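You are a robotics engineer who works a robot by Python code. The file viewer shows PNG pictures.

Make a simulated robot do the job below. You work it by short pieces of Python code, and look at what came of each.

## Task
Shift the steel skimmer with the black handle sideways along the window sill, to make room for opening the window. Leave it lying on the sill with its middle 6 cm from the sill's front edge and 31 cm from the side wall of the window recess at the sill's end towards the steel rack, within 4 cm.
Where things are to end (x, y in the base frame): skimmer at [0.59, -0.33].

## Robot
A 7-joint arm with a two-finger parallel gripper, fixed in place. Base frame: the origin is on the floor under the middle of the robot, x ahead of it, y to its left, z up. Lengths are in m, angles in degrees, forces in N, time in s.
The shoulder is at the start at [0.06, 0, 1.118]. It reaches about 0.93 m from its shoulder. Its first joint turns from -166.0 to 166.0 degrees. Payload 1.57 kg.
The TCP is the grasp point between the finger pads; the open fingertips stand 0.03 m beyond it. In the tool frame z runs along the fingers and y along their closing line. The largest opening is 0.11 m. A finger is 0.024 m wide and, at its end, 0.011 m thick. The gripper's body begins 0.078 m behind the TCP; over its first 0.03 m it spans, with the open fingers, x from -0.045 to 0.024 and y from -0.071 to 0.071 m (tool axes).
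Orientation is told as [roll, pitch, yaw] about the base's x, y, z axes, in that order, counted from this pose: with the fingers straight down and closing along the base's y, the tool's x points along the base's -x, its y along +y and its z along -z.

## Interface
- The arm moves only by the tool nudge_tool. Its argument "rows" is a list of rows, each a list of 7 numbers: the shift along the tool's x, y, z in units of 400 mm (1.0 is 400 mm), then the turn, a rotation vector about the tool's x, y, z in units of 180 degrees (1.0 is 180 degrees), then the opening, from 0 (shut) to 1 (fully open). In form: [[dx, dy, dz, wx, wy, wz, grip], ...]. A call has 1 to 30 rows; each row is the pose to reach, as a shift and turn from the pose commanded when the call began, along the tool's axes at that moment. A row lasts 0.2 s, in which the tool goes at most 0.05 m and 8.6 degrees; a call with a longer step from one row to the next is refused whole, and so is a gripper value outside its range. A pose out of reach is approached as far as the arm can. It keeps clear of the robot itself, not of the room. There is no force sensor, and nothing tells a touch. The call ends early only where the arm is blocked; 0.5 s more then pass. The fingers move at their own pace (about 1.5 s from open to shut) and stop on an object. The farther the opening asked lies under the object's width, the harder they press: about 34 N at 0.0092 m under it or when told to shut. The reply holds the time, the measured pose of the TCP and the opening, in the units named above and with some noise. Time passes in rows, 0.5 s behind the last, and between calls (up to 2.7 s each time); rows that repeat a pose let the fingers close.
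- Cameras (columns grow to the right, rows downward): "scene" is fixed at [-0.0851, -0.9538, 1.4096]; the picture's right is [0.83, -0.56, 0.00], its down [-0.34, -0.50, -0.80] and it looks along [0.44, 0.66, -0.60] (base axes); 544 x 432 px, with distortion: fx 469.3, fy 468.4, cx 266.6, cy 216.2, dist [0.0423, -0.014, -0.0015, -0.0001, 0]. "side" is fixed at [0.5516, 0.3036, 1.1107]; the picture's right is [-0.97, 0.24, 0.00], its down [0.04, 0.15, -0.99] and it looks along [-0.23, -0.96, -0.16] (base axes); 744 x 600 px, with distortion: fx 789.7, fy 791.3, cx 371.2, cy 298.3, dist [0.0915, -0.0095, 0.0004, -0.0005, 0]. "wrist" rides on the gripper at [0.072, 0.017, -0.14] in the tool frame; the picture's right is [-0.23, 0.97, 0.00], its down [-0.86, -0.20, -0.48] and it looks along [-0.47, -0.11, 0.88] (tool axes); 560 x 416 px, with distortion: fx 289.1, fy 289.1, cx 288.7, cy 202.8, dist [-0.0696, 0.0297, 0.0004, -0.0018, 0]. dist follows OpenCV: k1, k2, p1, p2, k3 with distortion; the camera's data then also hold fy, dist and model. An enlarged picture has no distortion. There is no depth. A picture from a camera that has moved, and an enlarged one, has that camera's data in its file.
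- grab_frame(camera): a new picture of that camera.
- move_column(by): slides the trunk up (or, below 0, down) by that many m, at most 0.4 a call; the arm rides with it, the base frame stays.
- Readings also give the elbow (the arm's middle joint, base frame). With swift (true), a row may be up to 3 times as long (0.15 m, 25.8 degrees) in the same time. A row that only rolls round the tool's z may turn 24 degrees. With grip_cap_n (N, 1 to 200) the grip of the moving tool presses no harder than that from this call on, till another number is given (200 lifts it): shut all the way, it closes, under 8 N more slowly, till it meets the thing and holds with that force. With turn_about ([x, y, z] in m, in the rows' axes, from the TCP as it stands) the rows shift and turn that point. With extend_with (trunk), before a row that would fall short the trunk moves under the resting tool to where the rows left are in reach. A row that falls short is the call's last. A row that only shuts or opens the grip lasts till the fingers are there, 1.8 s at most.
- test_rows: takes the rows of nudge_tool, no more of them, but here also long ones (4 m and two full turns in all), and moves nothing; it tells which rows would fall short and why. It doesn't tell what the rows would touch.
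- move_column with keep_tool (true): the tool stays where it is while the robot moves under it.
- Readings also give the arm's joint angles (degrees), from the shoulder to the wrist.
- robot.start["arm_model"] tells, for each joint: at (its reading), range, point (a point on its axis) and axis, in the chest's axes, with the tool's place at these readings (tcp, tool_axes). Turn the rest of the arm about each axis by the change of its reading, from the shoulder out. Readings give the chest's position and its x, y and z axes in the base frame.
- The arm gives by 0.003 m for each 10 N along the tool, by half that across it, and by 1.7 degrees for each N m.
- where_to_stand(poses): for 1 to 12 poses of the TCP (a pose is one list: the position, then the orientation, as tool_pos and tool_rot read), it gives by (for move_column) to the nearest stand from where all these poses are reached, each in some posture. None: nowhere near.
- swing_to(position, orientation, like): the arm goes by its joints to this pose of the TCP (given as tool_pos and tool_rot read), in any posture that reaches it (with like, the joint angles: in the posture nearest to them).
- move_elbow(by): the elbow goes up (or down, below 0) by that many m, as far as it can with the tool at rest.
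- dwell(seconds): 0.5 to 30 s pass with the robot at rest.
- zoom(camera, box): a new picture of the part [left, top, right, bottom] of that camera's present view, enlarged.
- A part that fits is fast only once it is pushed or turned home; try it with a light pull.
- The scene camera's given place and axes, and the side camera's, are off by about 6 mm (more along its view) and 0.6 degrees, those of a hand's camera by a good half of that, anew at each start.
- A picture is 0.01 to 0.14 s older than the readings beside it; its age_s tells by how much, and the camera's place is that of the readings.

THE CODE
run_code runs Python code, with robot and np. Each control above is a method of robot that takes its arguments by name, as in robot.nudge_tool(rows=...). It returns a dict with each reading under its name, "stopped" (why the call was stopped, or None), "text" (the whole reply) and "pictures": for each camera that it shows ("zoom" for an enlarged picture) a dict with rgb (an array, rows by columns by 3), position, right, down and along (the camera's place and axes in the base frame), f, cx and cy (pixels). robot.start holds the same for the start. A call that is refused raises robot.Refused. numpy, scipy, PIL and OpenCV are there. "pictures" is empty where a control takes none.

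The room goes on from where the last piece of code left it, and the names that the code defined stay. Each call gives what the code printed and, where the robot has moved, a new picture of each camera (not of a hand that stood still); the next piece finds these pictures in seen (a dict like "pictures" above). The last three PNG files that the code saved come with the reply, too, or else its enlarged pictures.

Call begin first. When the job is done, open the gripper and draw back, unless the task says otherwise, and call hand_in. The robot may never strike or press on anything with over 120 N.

Request:
begin()

```text
The code runs in /workdir/runs/start0.
time_s: 0.0
tool_pos: [0.0334, -0.5401, 1.0625]
tool_rot: [0.0, -0.2, -0.1]
width: 0.1101
joint angles: [92.9, 22.9, 8.9, 74.7, -0.2, 73.5, -92.7]
elbow: [0.0525, -0.1738, 1.3771]
trunk travel left (down, up): [-0.525, 0.065]
chest position: [-0.0001, -0.0004, 1.1173]
chest axes: [[1.0, 0.0004, 0.0], [-0.0004, 1.0, 0.0001], [0.0, -0.0001, 1.0]]
at 0 s; pictures: scene, wrist, side
```

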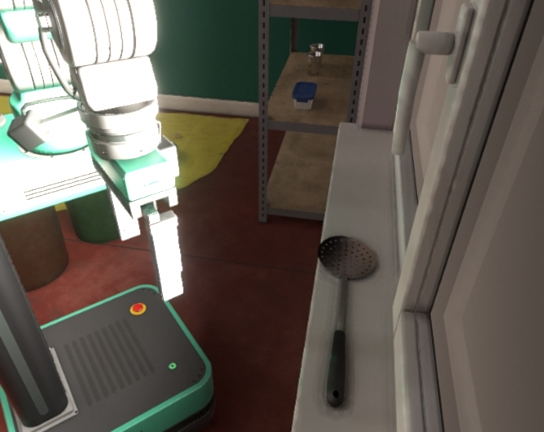

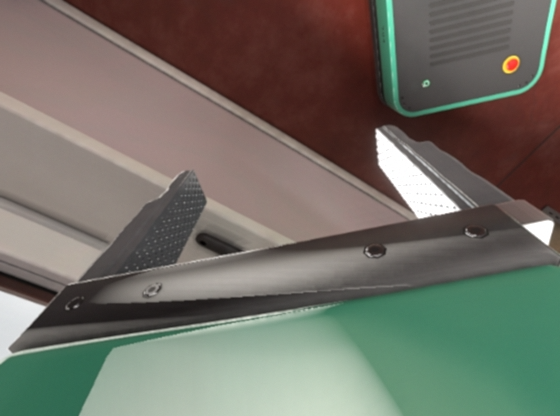

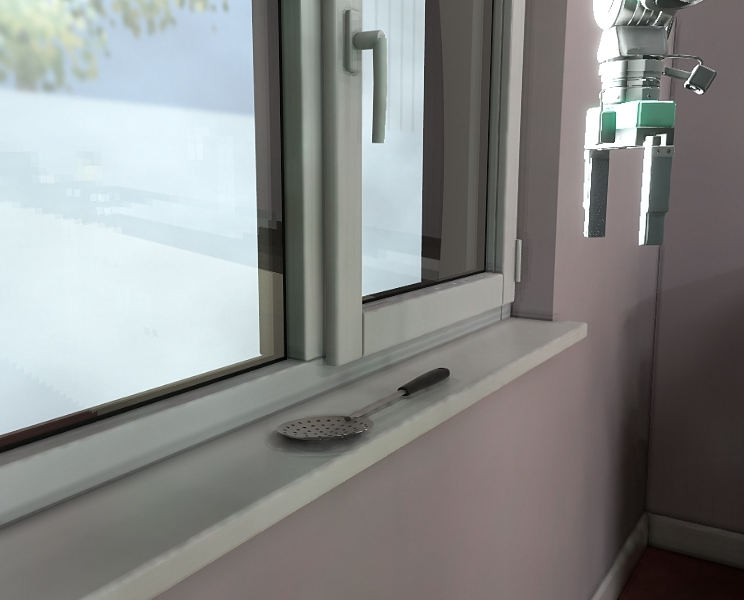

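```python
import pprint
s=robot.start
for k,v in s.items():
    if k!='pictures': print(k, v)
for k,v in s['pictures'].items():
    print(k,{a:b for a,b in v.items() if a!='rgb'})
z1=robot.zoom(camera='scene',box=[270,220,430,420])
z2=robot.zoom(camera='side',box=[260,340,470,470])
for z in (z1,z2):
    print({a:(b if a!='rgb' else b.shape) for a,b in z['pictures']['zoom'].items()})
```

```text
stopped None
text time_s: 0.0
tool_pos: [0.0334, -0.5401, 1.0625]
tool_rot: [0.0, -0.2, -0.1]
width: 0.1101
joint angles: [92.9, 22.9, 8.9, 74.7, -0.2, 73.5, -92.7]
elbow: [0.0525, -0.1738, 1.3771]
trunk travel left (down, up): [-0.525, 0.065]
chest position: [-0.0001, -0.0004, 1.1173]
chest axes: [[1.0, 0.0004, 0.0], [-0.0004, 1.0, 0.0001], [0.0, -0.0001, 1.0]]
time_s 0.0
tool_pos [0.0334, -0.5401, 1.0625]
tool_rot [0.0, -0.2, -0.1]
width 0.1101
joint angles [92.9, 22.9, 8.9, 74.7, -0.2, 73.5, -92.7]
elbow [0.0525, -0.1738, 1.3771]
trunk travel left (down, up) [-0.525, 0.065]
chest position [-0.0001, -0.0004, 1.1173]
chest axes [[1.0, 0.0004, 0.0], [-0.0004, 1.0, 0.0001], [0.0, -0.0001, 1.0]]
arm_model {'at': [92.86, 22.89, 8.89, 74.74, -0.19, 73.48, -92.7], 'range': [[-164.0, 164.0], [-84.0, 118.0], [-26.0, 95.0], [2.0, 147.0], [-84.0, 84.0], [-115.0, 115.0], [-172.0, 172.0]], 'point': [[0.06, 0.0001, -0.164], [0.06, 0.0001, 0.0001], [0.057, -0.0607, 0.1442], [0.0513, -0.1744, 0.2576], [0.0368, -0.4654, 0.2098], [0.0333, -0.5394, 0.1879], [0.0334, -0.5394, 0.1179]], 'axis': [[0.0, -0.0001, -1.0], [0.9988, -0.05, 0.0], [0.9988, -0.05, 0.0], [0.9988, -0.05, 0.0], [0.0142, 0.284, -0.9587], [0.9989, -0.0468, 0.0009], [0.0009, -0.0001, -1.0]], 'slides': [False, False, False, False, False, False, False], 'tcp': [0.0335, -0.5395, -0.0551], 'tool_axes': [[-1.0, -0.0003, -0.0009], [-0.0003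, 1.0, -0.0001], [0.0009, -0.0001, -1.0]]}
scene {'position': array([-0.0851, -0.9538,  1.4096]), 'right': array([ 0.8314, -0.5557,  0.    ]), 'down': array([-0.3361, -0.5028, -0.7964]), 'along': array([ 0.4426,  0.6621, -0.6047]), 'f': 469.3, 'cx': 266.6, 'cy': 216.2, 'fy': 468.4, 'dist': array([ 0.0423, -0.014 , -0.0015, -0.0001,  0.    ]), 'model': 'radial', 'age_s': 0.038}
wrist {'position': array([-0.0377, -0.5231,  1.2024]), 'right': array([ 2.261e-01,  9.741e-01, -4.000e-04]), 'down': array([ 0.8554, -0.1983,  0.4784]), 'along': array([ 0.466 , -0.1085, -0.8781]), 'f': 289.1, 'cx': 288.7, 'cy': 202.8, 'fy': 289.1, 'dist': array([-0.0696,  0.0297,  0.0004, -0.0018,  0.    ]), 'model': 'radial', 'age_s': 0.055}
side {'position': array([0.5516, 0.3036, 1.1107]), 'right': array([-0.9713,  0.2378,  0.    ]), 'down': array([ 0.0373,  0.1525, -0.9876]), 'along': array([-0.2349, -0.9593, -0.157 ]), 'f': 789.7, 'cx': 371.2, 'cy': 298.3, 'fy': 791.3, 'dist': array([ 0.0915, -0.0095,  0.0004, -0.0005,  0.    ]), 'model': 'radial', 'age_s': 0.032}
{'position': array([-0.0851, -0.9538,  1.4096]), 'right': array([ 0.8314, -0.5557,  0.    ]), 'down': array([-0.3361, -0.5028, -0.7964]), 'along': array([ 0.4426,  0.6621, -0.6047]), 'f': 1025.1, 'cx': 90.5, 'cy': -8.4, 'age_s': 0.038, 'rgb': (435, 544, 3)}
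{'position': array([0.5516, 0.3036, 1.1107]), 'right': array([-0.9713,  0.2378,  0.    ]), 'down': array([ 0.0373,  0.1525, -0.9876]), 'along': array([-0.2349, -0.9593, -0.157 ]), 'f': 2803.6, 'cx': 393.6, 'cy': -75.1, 'age_s': 0.032, 'rgb': (603, 744, 3)}
at 0 s; pictures: 002_zoom.png, 003_zoom.png
```

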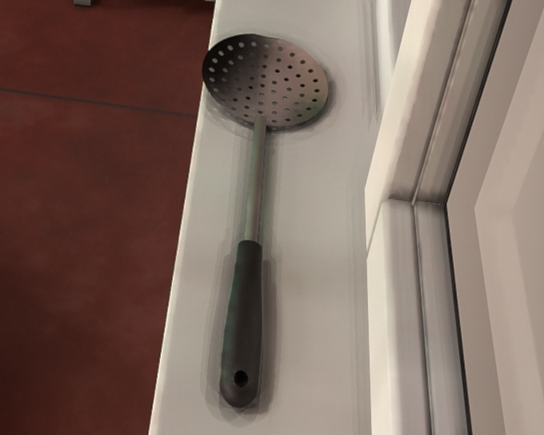

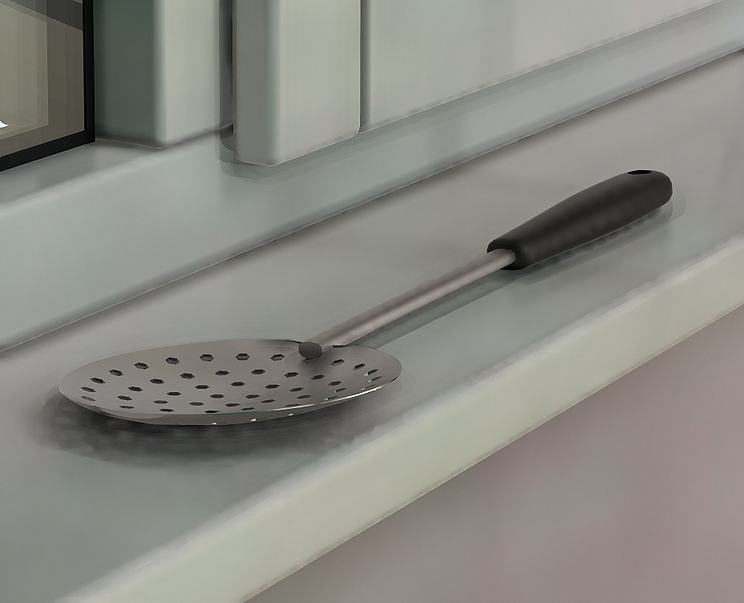

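```python
import cv2
from PIL import Image
from scipy.spatial.transform import Rotation as Rot
np.set_printoptions(precision=4,suppress=True)
def ray(c,u,v):
    if 'dist' in c:
        K=np.array([[c['f'],0,c['cx']],[0,c.get('fy',c['f']),c['cy']],[0,0,1]])
        x,y=cv2.undistortPoints(np.array([[[u,v]]],float),K,np.array(c['dist']))[0,0]
    else:
        x=(u-c['cx'])/c['f'];y=(v-c['cy'])/c['f']
    d=np.array(c['along'])+x*np.array(c['right'])+y*np.array(c['down'])
    return np.array(c['position']),d/np.linalg.norm(d)
def proj(c,p):
    q=np.array(p)-c['position']; q=np.array([q@c['right'],q@c['down'],q@c['along']])
    K=np.array([[c['f'],0,c['cx']],[0,c.get('fy',c['f']),c['cy']],[0,0,1]])
    return cv2.projectPoints(q[None],np.zeros(3),np.zeros(3),K,np.array(c.get('dist',np.zeros(5)),float))[0][0,0]
def tri(*obs):
    A=np.zeros((3,3));b=np.zeros(3);rs=[]
    for c,u,v in obs:
        o,d=ray(c,u,v);M=np.eye(3)-np.outer(d,d);A+=M;b+=M@o;rs.append((o,M))
    p=np.linalg.solve(A,b)
    return p,[round(float(np.linalg.norm(M@(p-o))),4) for o,M in rs]
def onz(c,u,v,z):
    o,d=ray(c,u,v);return o+d*(z-o[2])/d[2]
A=z1['pictures']['zoom'];B=z2['pictures']['zoom']
print('hole',tri((A,241,378),(B,639,172)))
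print('handle start',tri((A,250,243),(B,500,250)))
print('rod end',tri((A,260,122),(B,310,349)))
print('bowl c',tri((A,265,80),(B,230,381)))
z3=robot.zoom(camera='scene',box=[300,90,430,200])
z4=robot.zoom(camera='side',box=[470,260,620,380])
```

```text
hole (array([ 0.1975, -0.7098,  0.8407]), [0.0071, 0.0071])
handle start (array([ 0.2756, -0.6303,  0.8351]), [0.0084, 0.0084])
rod end (array([ 0.3645, -0.5399,  0.8322]), [0.0087, 0.0087])
bowl c (array([ 0.3977, -0.5063,  0.8352]), [0.0077, 0.0077])
at 0 s; pictures: 004_zoom.png, 005_zoom.png
```

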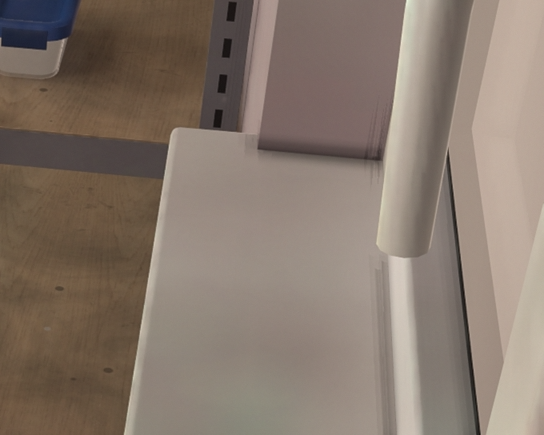

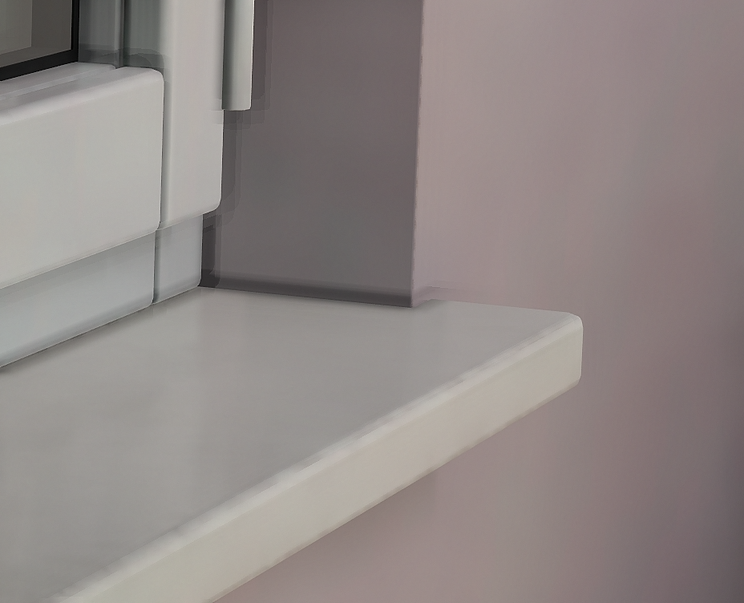

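```python
S=s['pictures']['scene'];D=s['pictures']['side'];W=s['pictures']['wrist']
C=z3['pictures']['zoom'];E=z4['pictures']['zoom']
for z in (0.81,0.82,0.83):
    print('z',z)
    print(' scene front edge',onz(C,174,130,z),onz(C,128,430,z),onz(A,214,5,z),onz(A,152,430,z))
    print(' scene recess',onz(C,258,150,z),onz(C,380,160,z))
    print(' scene back',onz(C,390,430,z),onz(A,380,100,z))
    print(' side front',onz(E,578,316,z),onz(B,740,243,z),onz(B,70,598,z))
    print(' side back',onz(E,200,287,z),onz(B,740,50,z),onz(B,5,352,z), 'recess',onz(E,412,307,z))
print('win handle bottom',tri((C,404,245),(D,378,141)))
print('win handle top',tri((S,418,42),(D,380,38)))
print('wrist hole',tri((W,207,240),(A,241,378)),tri((W,207,240),(B,639,172)))
print('sash corner',tri((A,367,265),(B,258,165)))
```

```text
z 0.81
 scene front edge [ 0.7726 -0.0477  0.81  ] [ 0.5031 -0.3203  0.81  ] [ 0.4397 -0.3801  0.81  ] [ 0.1361 -0.6914  0.81  ]
 scene recess [ 0.8011 -0.1049  0.81  ] [ 0.8617 -0.1639  0.81  ]
 scene back [ 0.6251 -0.4019  0.81  ] [ 0.4735 -0.5604  0.81  ]
 side front [-0.2442 -1.1232  0.81  ] [ 0.1597 -0.7164  0.81  ] [ 0.4647 -0.4213  0.81  ]
 side back [-0.1222 -1.2199  0.81  ] [ 0.0233 -1.0769  0.81  ] [ 0.4591 -0.6442  0.81  ] recess [-0.188  -1.1571  0.81  ]
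z 0.82
 scene front edge [ 0.7583 -0.0628  0.82  ] [ 0.4932 -0.3308  0.82  ] [ 0.4309 -0.3896  0.82  ] [ 0.1324 -0.6957  0.82  ]
 scene recess [ 0.7863 -0.119   0.82  ] [ 0.8459 -0.177   0.82  ]
 scene back [ 0.6133 -0.4111  0.82  ] [ 0.4642 -0.567   0.82  ]
 side front [-0.2177 -1.0757  0.82  ] [ 0.1727 -0.6824  0.82  ] [ 0.4676 -0.3972  0.82  ]
 side back [-0.0998 -1.1692  0.82  ] [ 0.0409 -1.031   0.82  ] [ 0.4622 -0.6126  0.82  ] recess [-0.1634 -1.1085  0.82  ]
z 0.83
 scene front edge [ 0.744  -0.0779  0.83  ] [ 0.4834 -0.3414  0.83  ] [ 0.4222 -0.3992  0.83  ] [ 0.1287 -0.7001  0.83  ]
 scene recess [ 0.7716 -0.1332  0.83  ] [ 0.8301 -0.1902  0.83  ]
 scene back [ 0.6015 -0.4203  0.83  ] [ 0.4549 -0.5735  0.83  ]
 side front [-0.1913 -1.0283  0.83  ] [ 0.1857 -0.6485  0.83  ] [ 0.4705 -0.3731  0.83  ]
 side back [-0.0774 -1.1186  0.83  ] [ 0.0585 -0.9851  0.83  ] [ 0.4652 -0.5811  0.83  ] recess [-0.1388 -1.06    0.83  ]
win handle bottom (array([ 0.3084, -0.6427,  1.1443]), [0.0045, 0.0045])
win handle top (array([ 0.3105, -0.6355,  1.263 ]), [0.0016, 0.0016])
wrist hole (array([ 0.1916, -0.7067,  0.8376]), [0.0002, 0.0002]) (array([ 0.1986, -0.7115,  0.8379]), [0.0069, 0.0069])
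sash corner (array([ 0.3388, -0.6948,  0.8468]), [0.0226, 0.0226])
at 0 s; pictures: none, as the robot has not moved
```

```python
R0=np.diag([-1.,1,-1])
U=np.array([1,1,0])/2**.5; V=np.array([1,-1,0])/2**.5; Z=np.array([0,0,1.])
def uvz(p): return np.array([p@U,p@V,p[2]])
def P(u,v,z): return u*U+v*V+z*Z
def Rof(rpy): return Rot.from_euler('xyz',rpy,degrees=True).as_matrix()@R0
def rpyof(R): return Rot.from_matrix(R@R0.T).as_euler('xyz',degrees=True)
last=s; grip=1.0
def mkrows(p,R,g,step=0.03,ang=6,hold=1):
    p0=np.array(last['tool_pos']);Rc=Rof(last['tool_rot'])
    d=Rc.T@(np.array(p)-p0); w=Rot.from_matrix(Rc.T@R).as_rotvec(degrees=True)
    n=int(max(1,np.ceil(np.linalg.norm(d)/step),np.ceil(np.linalg.norm(w)/ang)))
    rows=[list(d*t/0.4)+list(w*t/180)+[g] for t in np.arange(1,n+1)/n]
    rows+= [rows[-1]]*hold
    return [[float(x) for x in r] for r in rows]
def show(r):
    print('t',r['time_s'],'pos',r['tool_pos'],'uvz',uvz(np.array(r['tool_pos'])),'rot',r['tool_rot'],'w',r['width'],'stopped',r['stopped'],'\n  q',r['joint angles'],'elbow',r['elbow'],'chest',r['chest position'])
def go(p,R,g=None,step=0.03,ang=6,hold=1,**kw):
    global last,grip
    if g is not None: grip=g
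    rows=mkrows(p,R,grip,step,ang,hold)
    assert len(rows)<=30,len(rows)
    last=robot.nudge_tool(rows=rows,**kw); show(last); return last
Rv=Rof([0,0,45])
print(robot.test_rows(rows=mkrows(P(-0.30,0.48,1.04),Rv,1.0))['text'])
r=go(P(-0.30,0.48,1.04),Rv)
print(r['text'])
```

```text
every row is in reach
t 2.0 pos [0.1266, -0.5492, 1.0416] uvz [-0.2988  0.4779  1.0416] rot [0.3, 0.1, 45.3] w 0.1101 stopped None 
  q [82.9, 26.3, 9.5, 72.1, 0.6, 72.2, -128.8] elbow [0.0832, -0.191, 1.3625] chest [-0.0, -0.0004, 1.1173]
time_s: 2.0
tool_pos: [0.1266, -0.5492, 1.0416]
tool_rot: [0.3, 0.1, 45.3]
width: 0.1101
joint angles: [82.9, 26.3, 9.5, 72.1, 0.6, 72.2, -128.8]
elbow: [0.0832, -0.191, 1.3625]
joints allow a turn about the tool's z of: [300.0, -40.0]
trunk travel left (down, up): [-0.525, 0.065]
chest position: [-0.0, -0.0004, 1.1173]
chest axes: [[1.0, 0.0, -0.0001], [0.0, 1.0, 0.0001], [0.0001, -0.0001, 1.0]]
at 2 s; pictures: scene, wrist, side
```

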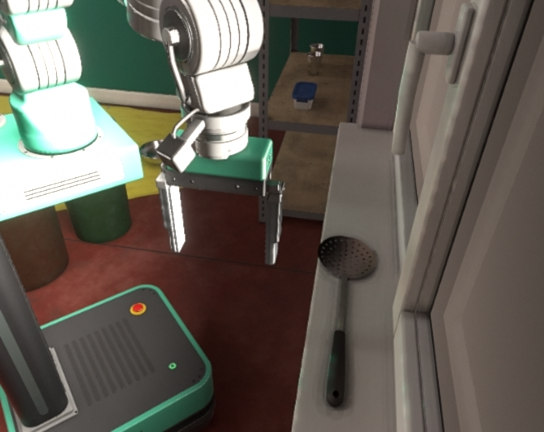

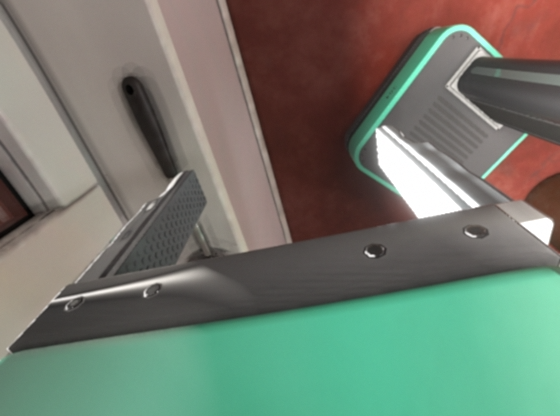

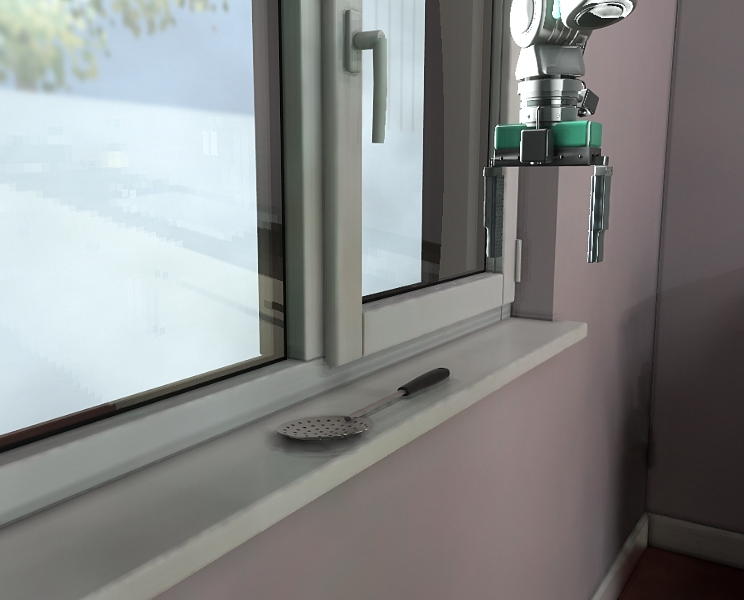

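```python
W1=seen['wrist'];S1=seen['scene'];D1=seen['side']
W1z=robot.zoom(camera='wrist',box=[0,0,320,280])['pictures']['zoom']
r=go(P(-0.08,0.50,1.02),Rv)
W2z=robot.zoom(camera='wrist',box=[0,0,320,280])['pictures']['zoom']
```

```text
t 4.2 pos [0.2982, -0.4139, 1.0201] uvz [-0.0818  0.5035  1.0201] rot [-0.2, 0.2, 44.5] w 0.1101 stopped None 
  q [59.9, 10.1, 15.5, 91.3, 0.4, 62.7, -104.9] elbow [0.1244, -0.1113, 1.3972] chest [-0.0001, -0.0006, 1.1173]
at 4 s; pictures: scene, wrist, side, 009_zoom.png, 011_zoom.png
```

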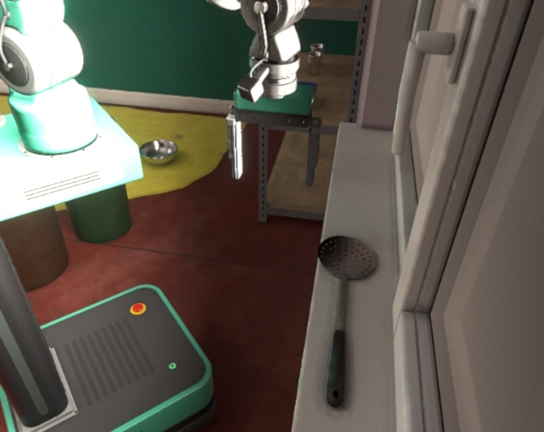

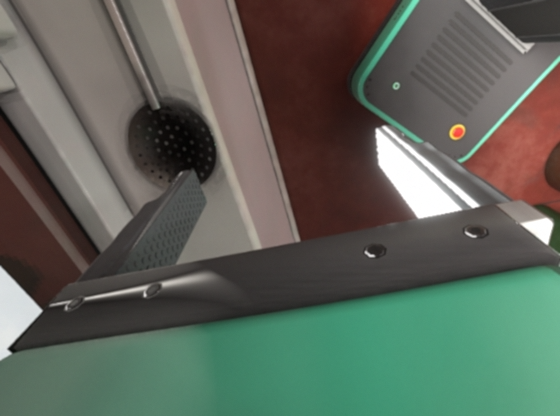

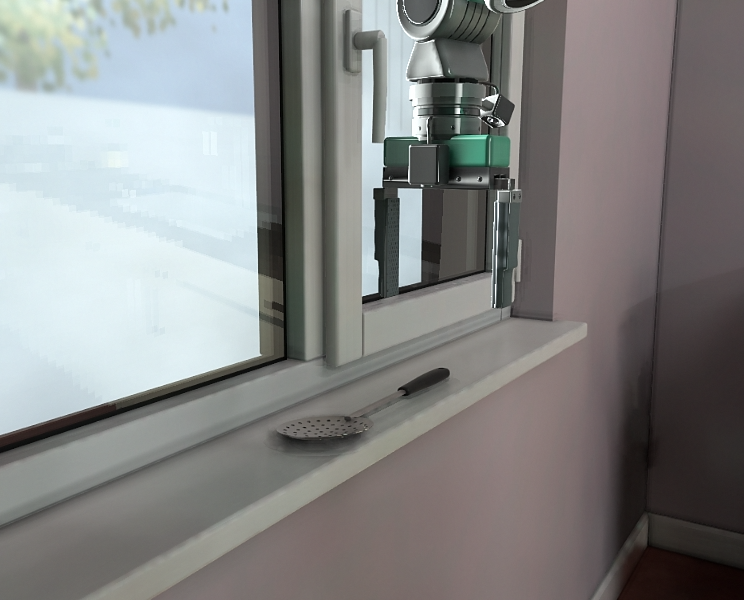

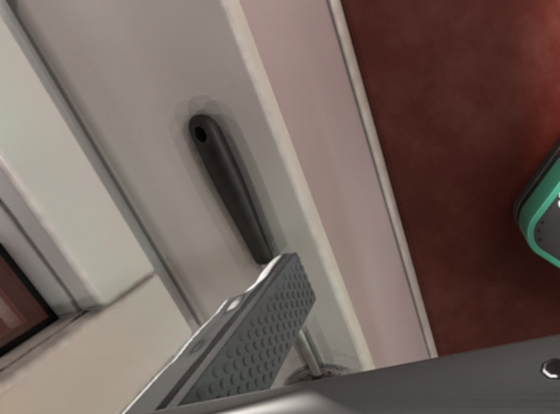

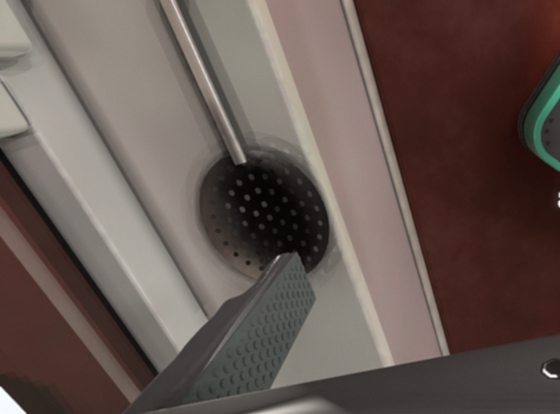

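```python
W2=seen['wrist'];S2=seen['scene'];D2=seen['side']
def pr(n,t): print(n,t[0],uvz(t[0]),t[1])
pr('rod end ww',tri((W1z,317,375),(W2z,240,163)))
pr('rod end w2+scene',tri((A,260,122),(W2z,240,163)))
pr('rod end w2+side',tri((B,310,349),(W2z,240,163)))
pr('hole ww',tri((W,207,240),(W1z,200,133)))
pr('hole w1 scene',tri((A,241,378),(W1z,200,133)))
pr('hole w1 side',tri((B,639,172),(W1z,200,133)))
for z in (0.81,0.82,0.83):
    print(z,'edge',[uvz(onz(c,u,v,z)) for c,u,v in ((W1z,228,5),(W1z,358,360),(W2z,255,5),(W2z,385,365))])
    print(z,'back',[uvz(onz(c,u,v,z)) for c,u,v in ((W1z,10,5),(W1z,195,320),(W2z,42,5),(W2z,205,310))])
r=go(P(0.30,0.50,1.02),Rv)
W3z=robot.zoom(camera='wrist',box=[0,0,320,280])['pictures']['zoom']
```

```text
rod end ww [ 0.3579 -0.5458  0.8451] [-0.1329  0.639   0.8451] [0.0003, 0.0003]
rod end w2+scene [ 0.3547 -0.545   0.8395] [-0.1346  0.6362  0.8395] [0.0051, 0.0051]
rod end w2+side [ 0.3668 -0.5514  0.8311] [-0.1305  0.6492  0.8311] [0.0036, 0.0036]
hole ww [ 0.2078 -0.7268  0.8087] [-0.367   0.6608  0.8087] [0.0056, 0.0056]
hole w1 scene [ 0.1861 -0.7139  0.8546] [-0.3732  0.6364  0.8546] [0.0024, 0.0024]
hole w1 side [ 0.1976 -0.7225  0.8384] [-0.3711  0.6506  0.8384] [0.003, 0.003]
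0.81 edge [array([-0.4481,  0.5997,  0.81  ]), array([-0.1176,  0.6058,  0.81  ]), array([-0.2256,  0.5977,  0.81  ]), array([0.0941, 0.5997, 0.81  ])]
0.81 back [array([-0.4837,  0.7559,  0.81  ]), array([-0.2058,  0.7564,  0.81  ]), array([-0.2607,  0.7425,  0.81  ]), array([-0.0109,  0.7521,  0.81  ])]
0.82 edge [array([-0.446 ,  0.5961,  0.82  ]), array([-0.1244,  0.602 ,  0.82  ]), array([-0.2235,  0.5945,  0.82  ]), array([0.087 , 0.5964, 0.82  ])]
0.82 back [array([-0.4807,  0.748 ,  0.82  ]), array([-0.2102,  0.7485,  0.82  ]), array([-0.2577,  0.7351,  0.82  ]), array([-0.0149,  0.7445,  0.82  ])]
0.83 edge [array([-0.4439,  0.5924,  0.83  ]), array([-0.1312,  0.5982,  0.83  ]), array([-0.2215,  0.5913,  0.83  ]), array([0.0799, 0.5931, 0.83  ])]
0.83 back [array([-0.4776,  0.7402,  0.83  ]), array([-0.2146,  0.7406,  0.83  ]), array([-0.2546,  0.7278,  0.83  ]), array([-0.019 ,  0.7368,  0.83  ])]
t 7.4 pos [0.562, -0.1384, 1.0207] uvz [0.2995 0.4953 1.0207] rot [-0.1, -0.2, 45.4] w 0.1101 stopped None 
  q [15.5, 18.7, 14.0, 80.9, -0.3, 66.1, -60.6] elbow [0.2167, -0.0434, 1.3781] chest [0.0001, -0.0002, 1.1173]
at 7 s; pictures: scene, wrist, side, 014_zoom.png
```

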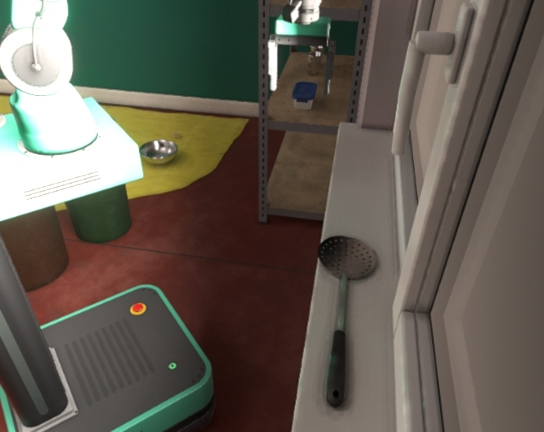

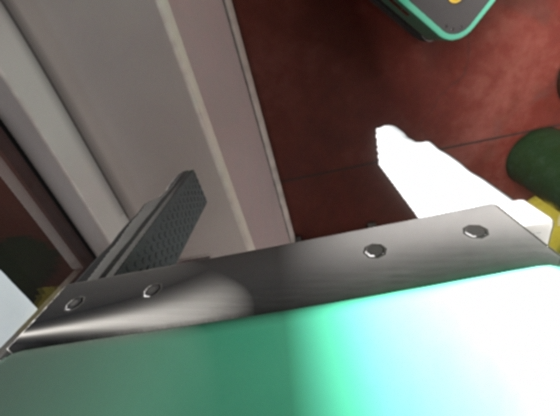

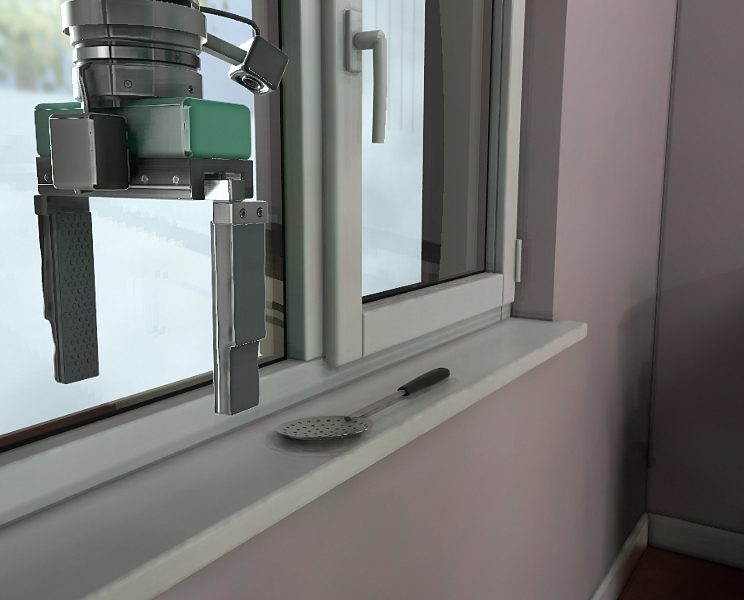

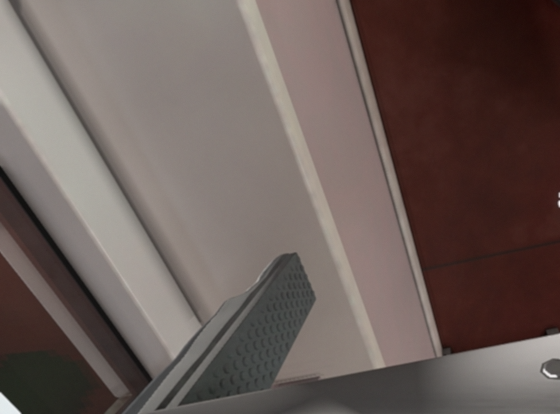

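```python
W3=seen['wrist'];S3=seen['scene'];D3=seen['side']
def tips(r,w=None):
    p=np.array(r['tool_pos']);R=Rof(r['tool_rot']);w=r['width']/2
    return {(sx,sy,o):p+R@np.array([sx*0.012,sy*(w+o*0.011),0.03]) for sx in(-1,1) for sy in (-1,1) for o in (0,1)}
def overlay(c,pts,name,sc=1):
    im=cv2.resize(c['rgb'].copy(),None,fx=sc,fy=sc,interpolation=cv2.INTER_CUBIC)
    for p in pts:
        q=(proj(c,p)+0.5)*sc-0.5; cv2.circle(im,(int(round(q[0])),int(round(q[1]))),2,(255,0,0),-1)
    Image.fromarray(im).save(name)
r3=last
D3z=robot.zoom(camera='side',box=[30,300,290,440])['pictures']['zoom']
S3z=robot.zoom(camera='scene',box=[255,30,350,110])['pictures']['zoom']
T=tips(r3)
for k,p in T.items(): print(k,proj(D3z,p),proj(S3z,p),proj(W3z,p))
overlay(D3z,T.values(),'a.png');overlay(S3z,T.values(),'b.png');overlay(W3,T.values(),'c.png',2)
```

```text
(-1, -1, 0) [130.4061 337.9133] [412.7484 313.4379] [329.5239 309.7111]
(-1, -1, 1) [ 93.6192 330.476 ] [439.1044 315.3107] [307.7839 314.2135]
(-1, 1, 0) [554.6986 423.6935] [153.339  295.0045] [562.8569 261.3879]
(-1, 1, 1) [603.6372 433.5876] [127.8523 293.1935] [587.8658 256.2086]
(1, -1, 0) [225.9038 312.3076] [407.7261 335.8272] [311.1348 264.5924]
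(1, -1, 1) [189.5664 305.4778] [434.5396 337.7682] [288.2091 269.658 ]
(1, 1, 0) [642.3419 390.5795] [143.8912 316.7293] [558.266  209.9871]
(1, 1, 1) [690.0609 399.5485] [117.9773 314.8535] [584.8709 204.1086]
at 7 s; pictures: a.png, b.png, c.png
```

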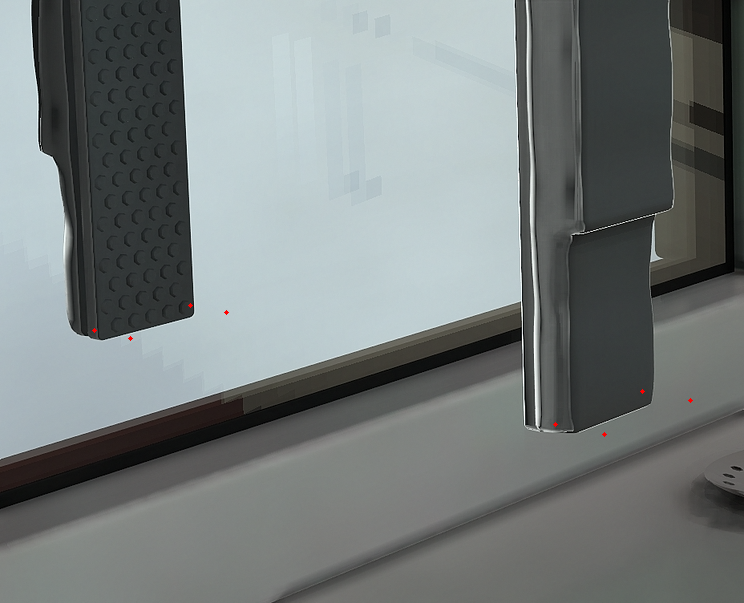

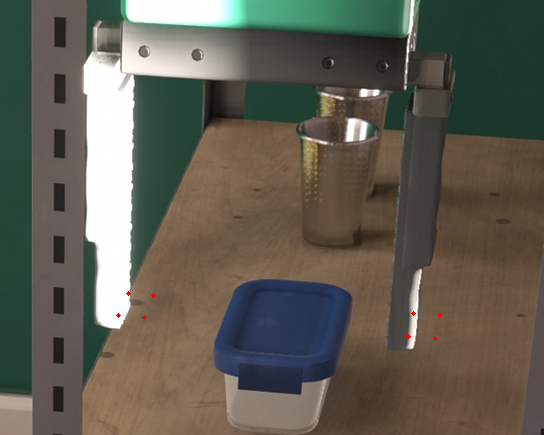

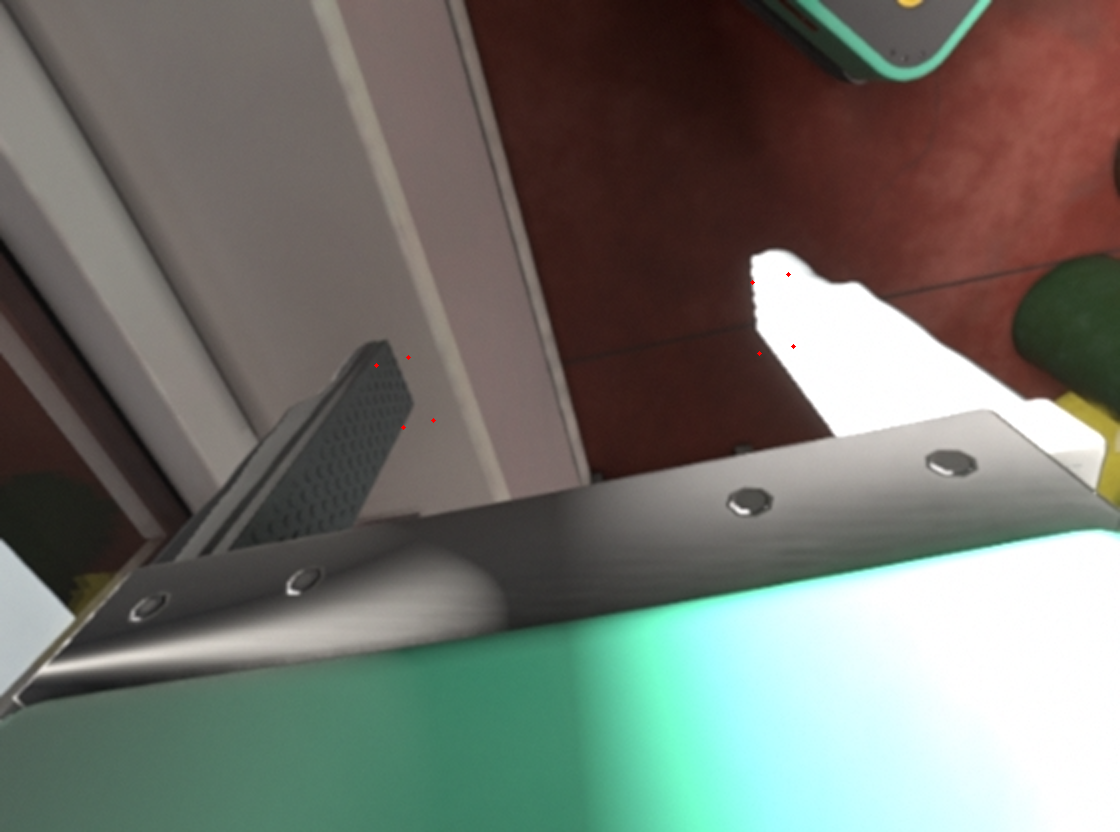

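```python
def Rt(th,ph=0):
    t=np.radians(th); z=-np.sin(t)*U-np.cos(t)*Z; y=-V; x=np.cross(y,z)
    R=np.c_[x,y,z]
    return Rot.from_rotvec(U*np.radians(ph)).as_matrix()@R
W3t=robot.zoom(camera='wrist',box=[150,100,430,230])['pictures']['zoom']
print(robot.test_rows(rows=mkrows(P(-0.10,0.55,0.96),Rt(22),1.0))['text'])
r4=go(P(-0.10,0.55,0.96),Rt(22))
def zt(cam,r,m=25,extra=[]):
    c={'side':D,'scene':S}[cam]
    q=np.array([proj(c,p) for p in list(tips(r).values())+list(extra)])
    b=[int(q[:,0].min()-m),int(q[:,1].min()-m),int(q[:,0].max()+m),int(q[:,1].max()+m)]
    H,Wd=c['rgb'].shape[:2]
    b=[max(0,b[0]),max(0,b[1]),min(Wd,b[2]),min(H,b[3])]
    return robot.zoom(camera=cam,box=b)['pictures']['zoom']
D4z=zt('side',r4);S4z=zt('scene',r4,15)
W4z=robot.zoom(camera='wrist',box=[60,0,340,240])['pictures']['zoom']
```

```text
every row is in reach
t 10.6 pos [0.3194, -0.4591, 0.9584] uvz [-0.0988  0.5505  0.9584] rot [0.2, 22.0, 45.1] w 0.1101 stopped None 
  q [45.7, 24.5, 16.0, 84.0, 35.2, 49.6, -119.1] elbow [0.1935, -0.1382, 1.355] chest [-0.0, 0.0, 1.1173]
at 11 s; pictures: scene, wrist, side, 021_zoom.png, 022_zoom.png, 023_zoom.png
```

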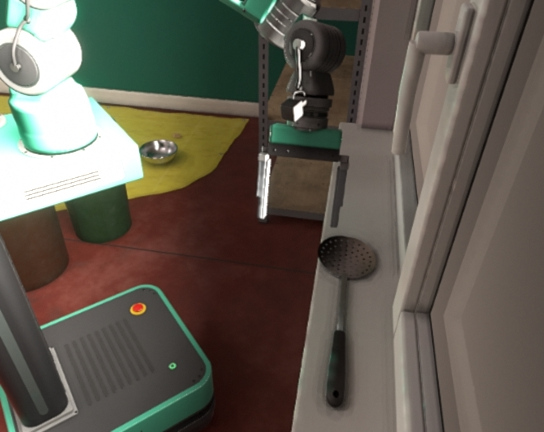

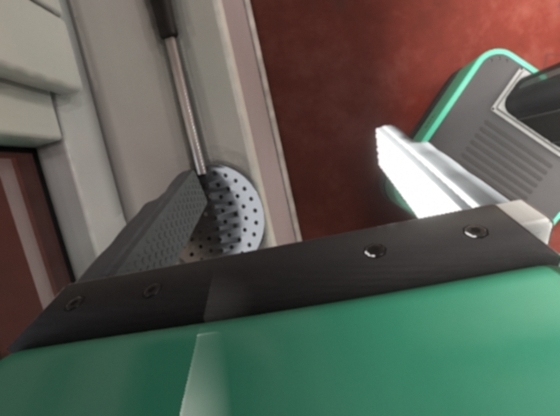

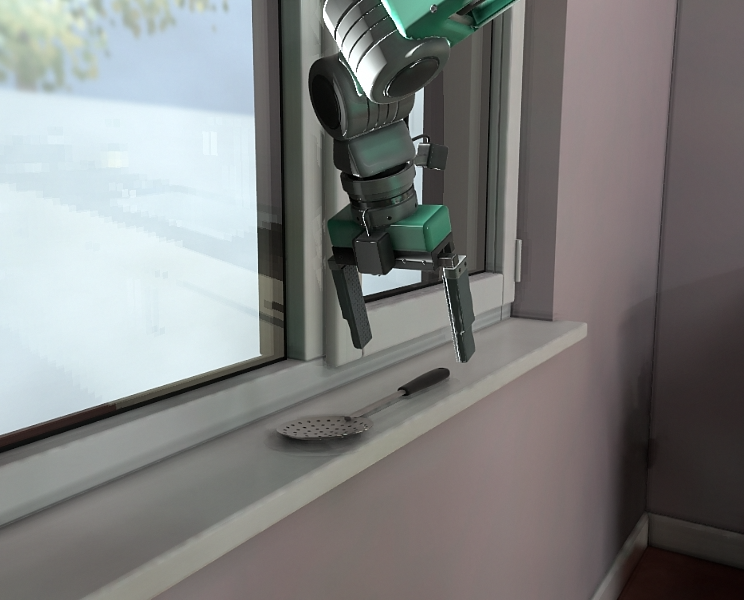

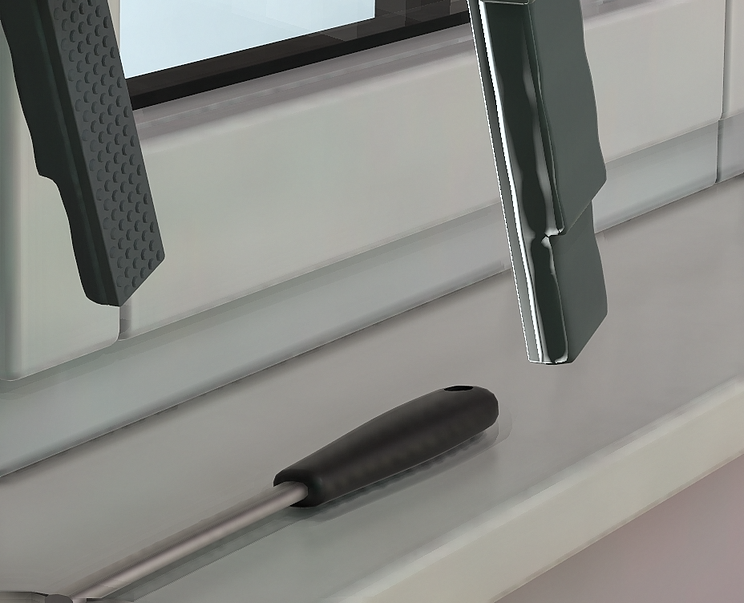

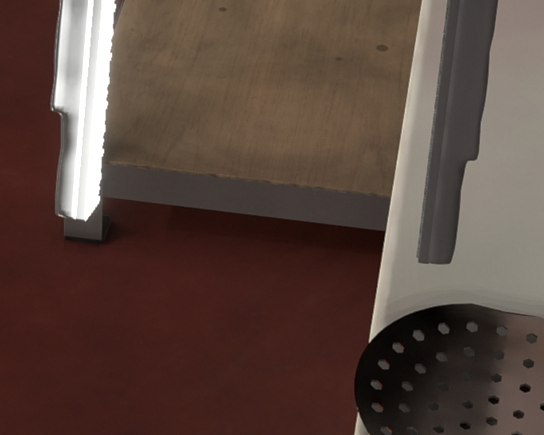

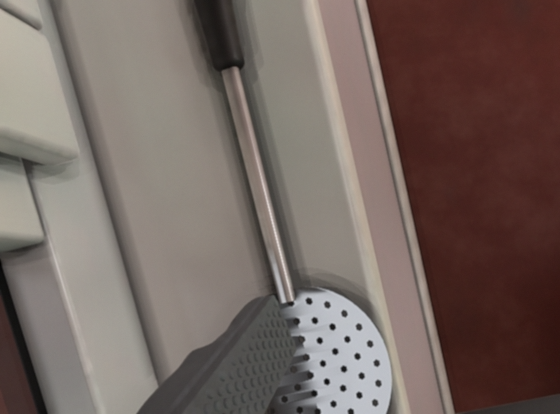

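```python
from scipy.optimize import least_squares
W4=seen['wrist']
Rw_tool=np.c_[W['right'],W['down'],W['along']]
def corr(c,x):
    # x: 3 rot (deg, camera axes), 3 shift (mm, camera axes)
    M=np.c_[c['right'],c['down'],c['along']]
    M2=M@Rot.from_rotvec(np.radians(x[:3])).as_matrix()
    d=dict(c);d['right'],d['down'],d['along']=M2.T;d['position']=c['position']+M@x[3:6]/1000
    return d
ci={'s':0,'d':1,'w':2}
T3=tips(r3);T4=tips(r4)
known=[('d',D3z,T3[(-1,-1,0)],100,340),('d',D3z,T3[(1,-1,0)],195,316),('d',D3z,T3[(-1,1,0)],525,428),('d',D3z,T3[(1,1,1)],653,404),('d',D3z,T3[(-1,1,1)],574,433),
 ('d',D4z,T4[(-1,-1,0)],120,307),('d',D4z,T4[(1,-1,0)],165,257),('d',D4z,T4[(-1,1,0)],529,362),('d',D4z,T4[(1,1,1)],608,313),('d',D4z,T4[(-1,1,1)],572,364),
 ('s',S3z,T3[(1,-1,0)],387,349),('s',S3z,T3[(1,-1,1)],413,350),('s',S3z,T3[(1,1,0)],122,329),('s',S3z,T3[(1,1,1)],97,327),
 ('s',S4z,T4[(1,-1,0)],417,262),('s',S4z,T4[(1,-1,1)],451,264),('s',S4z,T4[(1,1,0)],88,220),('s',S4z,T4[(1,1,1)],56,217),
 ('w',W3,T3[(1,-1,0)],193.5,170),('w',W3,T3[(-1,-1,0)],206.5,202),('w',W3,T3[(1,1,0)],375.5,128),('w',W3,T3[(-1,1,0)],378,164)]
feat={'hole':[('s',A,241,378),('d',B,639,172),('d',D4z,458,388),('w',W1z,200,133)],
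 'rodend':[('s',A,260,120),('d',B,310,343),('w',W2z,240,163),('w',W4z,287,302),('w',W1z,317,375)],
 'hstart':[('d',B,505,252),('d',D4z,296,484),('w',W4z,231,68)],
 'whb':[('s',C,404,245),('d',D,378,141)]}
# lines along the sill: points on them
lines={'front':[('s',C,170,140),('s',C,125,430),('s',A,213,5),('s',A,149,430)],
       'back':[('d',B,740,50),('d',B,5,352),('d',E,200,287),('w',W1z,10,5),('w',W1z,195,320),('w',W2z,42,5),('w',W2z,205,310),('w',W3z,22,5),('w',W3z,200,322),('w',W4z,48,5),('w',W4z,155,380)]}
def res(x,verbose=False):
    out=[];cc=lambda k,c:corr(c,x[6*ci[k]:6*ci[k]+6])
    def pe(k,c,p,u,v,sig):
        o,d=ray(cc(k,c),u,v);e=p-o;L=e@d;e=e-d*L
        return e/np.hypot(sig,L*(0.004 if k=='w' else 0.0007))
    for k,c,p,u,v in known:
        if k=='w':
            o,d=ray(cc(k,c),u,v);e=p-o;e=e-d*(e@d);out+=list(e/0.0008)
        else: out+=list(pe(k,c,p,u,v,0.001))
    for i,(n,obs) in enumerate(feat.items()):
        p=x[18+3*i:21+3*i]
        for k,c,u,v in obs: out+=list(pe(k,c,p,u,v,0.0012))
    j=18+3*len(feat); ang,vb,zs=x[j:j+3]
    dl=np.array([np.cos(ang),np.sin(ang),0]);p0=V*vb+Z*zs
    for k,c,u,v in lines['back']:
        o,d=ray(cc(k,c),u,v);n=np.cross(d,dl);n/=np.linalg.norm(n);out.append((p0-o)@n/(0.003 if k=='w' else 0.0015))
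    for i,(a,b) in enumerate(((0.5,5),(0.5,5),(0.35,3))):
        out+=list(x[6*i:6*i+3]/a)+list(x[6*i+3:6*i+6]/np.array([b,b,b*1.6]))
    return np.array(out)
def solve():
    global X
    x0=np.r_[np.zeros(18),np.concatenate([tri(*[(c,u,v) for k,c,u,v in o])[0] for o in feat.values()]),np.pi/4,0.745,0.82]
    so=least_squares(res,x0,x_scale=np.r_[np.ones(18),np.ones(len(x0)-18)*0.001]);X=so.x
    sd=np.sqrt(np.diag(np.linalg.inv(so.jac.T@so.jac)))
    print('cost',so.cost,len(so.fun));print(X[:18].reshape(3,6))
    for i,n in enumerate(feat): print(n,uvz(X[18+3*i:21+3*i]),sd[18+3*i:21+3*i])
    print('ang',np.degrees(X[-3]),X[-2:],sd[-2:])
solve()
def cc(k,c): return corr(c,X[6*ci[k]:6*ci[k]+6])
zs=X[-1]
print('front',[uvz(onz(cc(k,c),u,v,zs)) for k,c,u,v in lines['front']])
print('recess',uvz(onz(cc('s',C),258,150,zs)),uvz(onz(cc('s',C),380,160,zs)))
```

```text
cost 17.94877809639496 137
[[ 0.2655  0.3768 -0.0803  2.3274 -0.6948  4.3402]
 [ 0.0518  0.259  -0.2193  3.1876 -0.2939  1.2804]
 [ 0.0121 -0.0179 -0.0051  3.3919  5.3197  9.6059]]
hole [-0.362   0.6399  0.845 ] [0.0011 0.0015 0.0013]
rodend [-0.1239  0.6387  0.8382] [0.001  0.0012 0.0012]
hstart [-0.2513  0.638   0.8394] [0.0013 0.003  0.0018]
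whb [-0.2457  0.6734  1.149 ] [0.0022 0.0029 0.0016]
ang 44.9268990265875 [0.7313 0.8318] [0.0035 0.003 ]
front [array([0.468 , 0.5885, 0.8318]), array([0.1087, 0.5892, 0.8318]), array([0.0239, 0.5871, 0.8318]), array([-0.398 ,  0.5898,  0.8318])]
recess [0.4646 0.649  0.8318] [0.4661 0.7312 0.8318]
at 11 s; pictures: none, as the robot has not moved
```

```python
print('W3z line',uvz(onz(cc('w',W3z),300,381,0.83)),uvz(onz(cc('w',W3z),318,378,0.83)))
print('sash corner',uvz(tri((cc('w',W4z),78,156),(cc('d',B),275,164))[0]),tri((cc('w',W4z),78,156),(cc('d',B),275,164))[1])
print(robot.test_rows(rows=mkrows(P(0.33,0.56,0.97),Rt(-10),1.0))['text'])
r5=go(P(0.33,0.56,0.97),Rt(-10))
W5z=robot.zoom(camera='wrist',box=[60,0,400,280])['pictures']['zoom']
```

```text
W3z line [0.4723 0.6705 0.83  ] [0.4726 0.6514 0.83  ]
sash corner [-0.2152  0.7134  0.8694] [0.0004, 0.0004]
every row is in reach
t 14.1 pos [0.6314, -0.1629, 0.9709] uvz [0.3313 0.5617 0.9709] rot [-0.1, -9.7, 44.7] w 0.1101 stopped None 
  q [21.8, 33.8, 12.8, 67.8, -18.0, 60.4, -50.4] elbow [0.2711, -0.0826, 1.327] chest [-0.0003, -0.0003, 1.1173]
at 14 s; pictures: scene, wrist, side, 027_zoom.png
```

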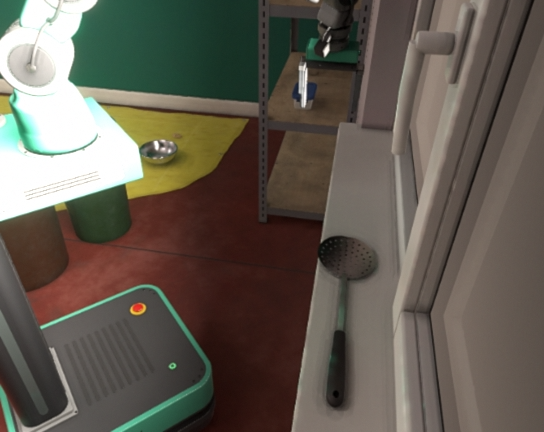

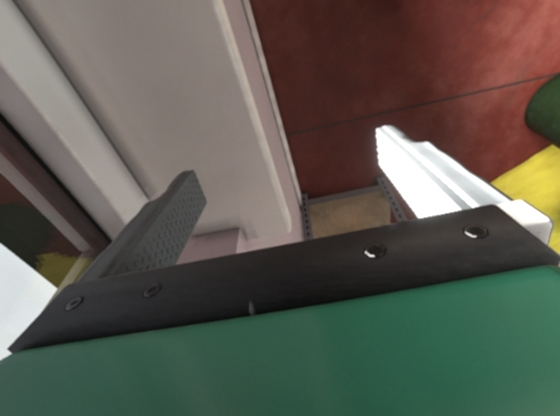

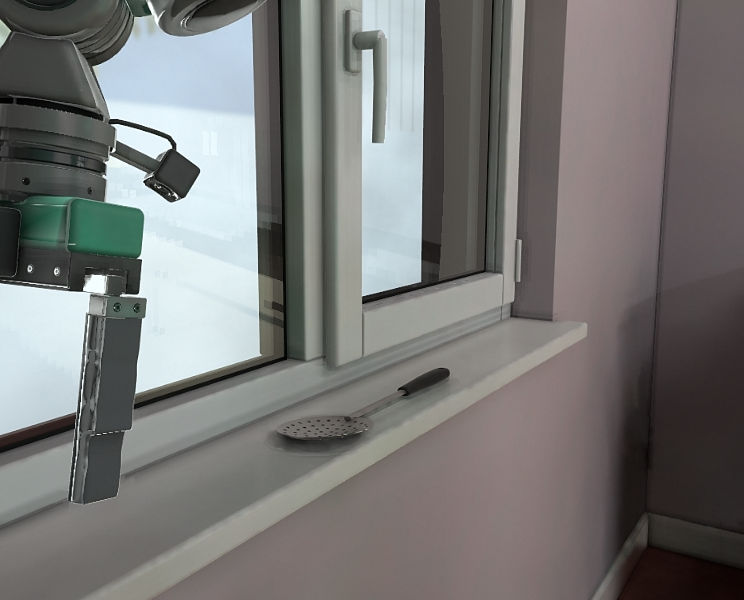

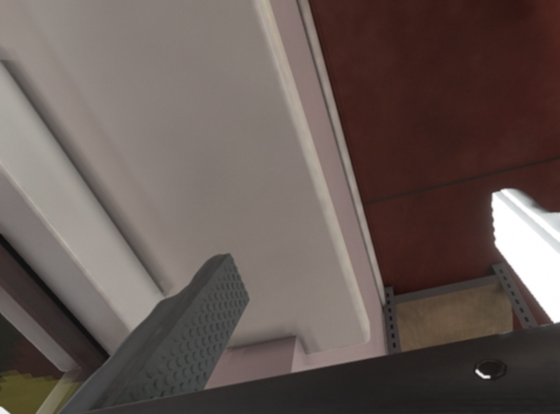

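```python
print('recess',uvz(onz(cc('w',W5z),297,336,0.83)),uvz(onz(cc('w',W5z),228,349,0.83)),'sill end',uvz(onz(cc('w',W5z),366,342,0.83)),'edge',uvz(onz(cc('w',W5z),262,5,0.83)),uvz(onz(cc('w',W5z),268,5,0.83)))
pr('corner',tri((cc('w',W5z),297,336),(cc('s',C),258,150)))
print('goal',uvz(np.array([0.59,-0.33,0.83])))
r=go(P(-0.10,0.57,0.94),Rt(22),0.55)
r6=go(P(-0.16,0.639,0.905),Rt(22),0.55,step=0.02)
D6z=zt('side',r6,30);S6z=zt('scene',r6,30)
W6z=robot.zoom(camera='wrist',box=[140,0,420,240])['pictures']['zoom']
```

```text
recess [0.4715 0.6473 0.83  ] [0.4705 0.7103 0.83  ] sill end [0.4941 0.5915 0.83  ] edge [0.2473 0.5884 0.83  ] [0.248  0.5854 0.83  ]
corner [ 0.7945 -0.1233  0.8267] [0.4746 0.649  0.8267] [0.0004, 0.0004]
goal [0.1838 0.6505 0.83  ]
t 17.6 pos [0.3317, -0.4737, 0.9367] uvz [-0.1004  0.5695  0.9367] rot [-0.1, 21.5, 45.2] w 0.0601 stopped None 
  q [46.0, 28.7, 17.4, 79.0, 34.2, 49.1, -118.4] elbow [0.2062, -0.1524, 1.3377] chest [-0.0001, -0.0001, 1.1173]
t 19.2 pos [0.3388, -0.5663, 0.9039] uvz [-0.1609  0.64    0.9039] rot [0.1, 22.1, 45.2] w 0.0601 stopped None 
  q [51.0, 50.9, 9.7, 57.0, 38.9, 53.5, -129.6] elbow [0.2347, -0.2116, 1.2609] chest [-0.0, -0.0005, 1.1173]
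at 19 s; pictures: scene, wrist, side, 031_zoom.png, 032_zoom.png, 033_zoom.png
```

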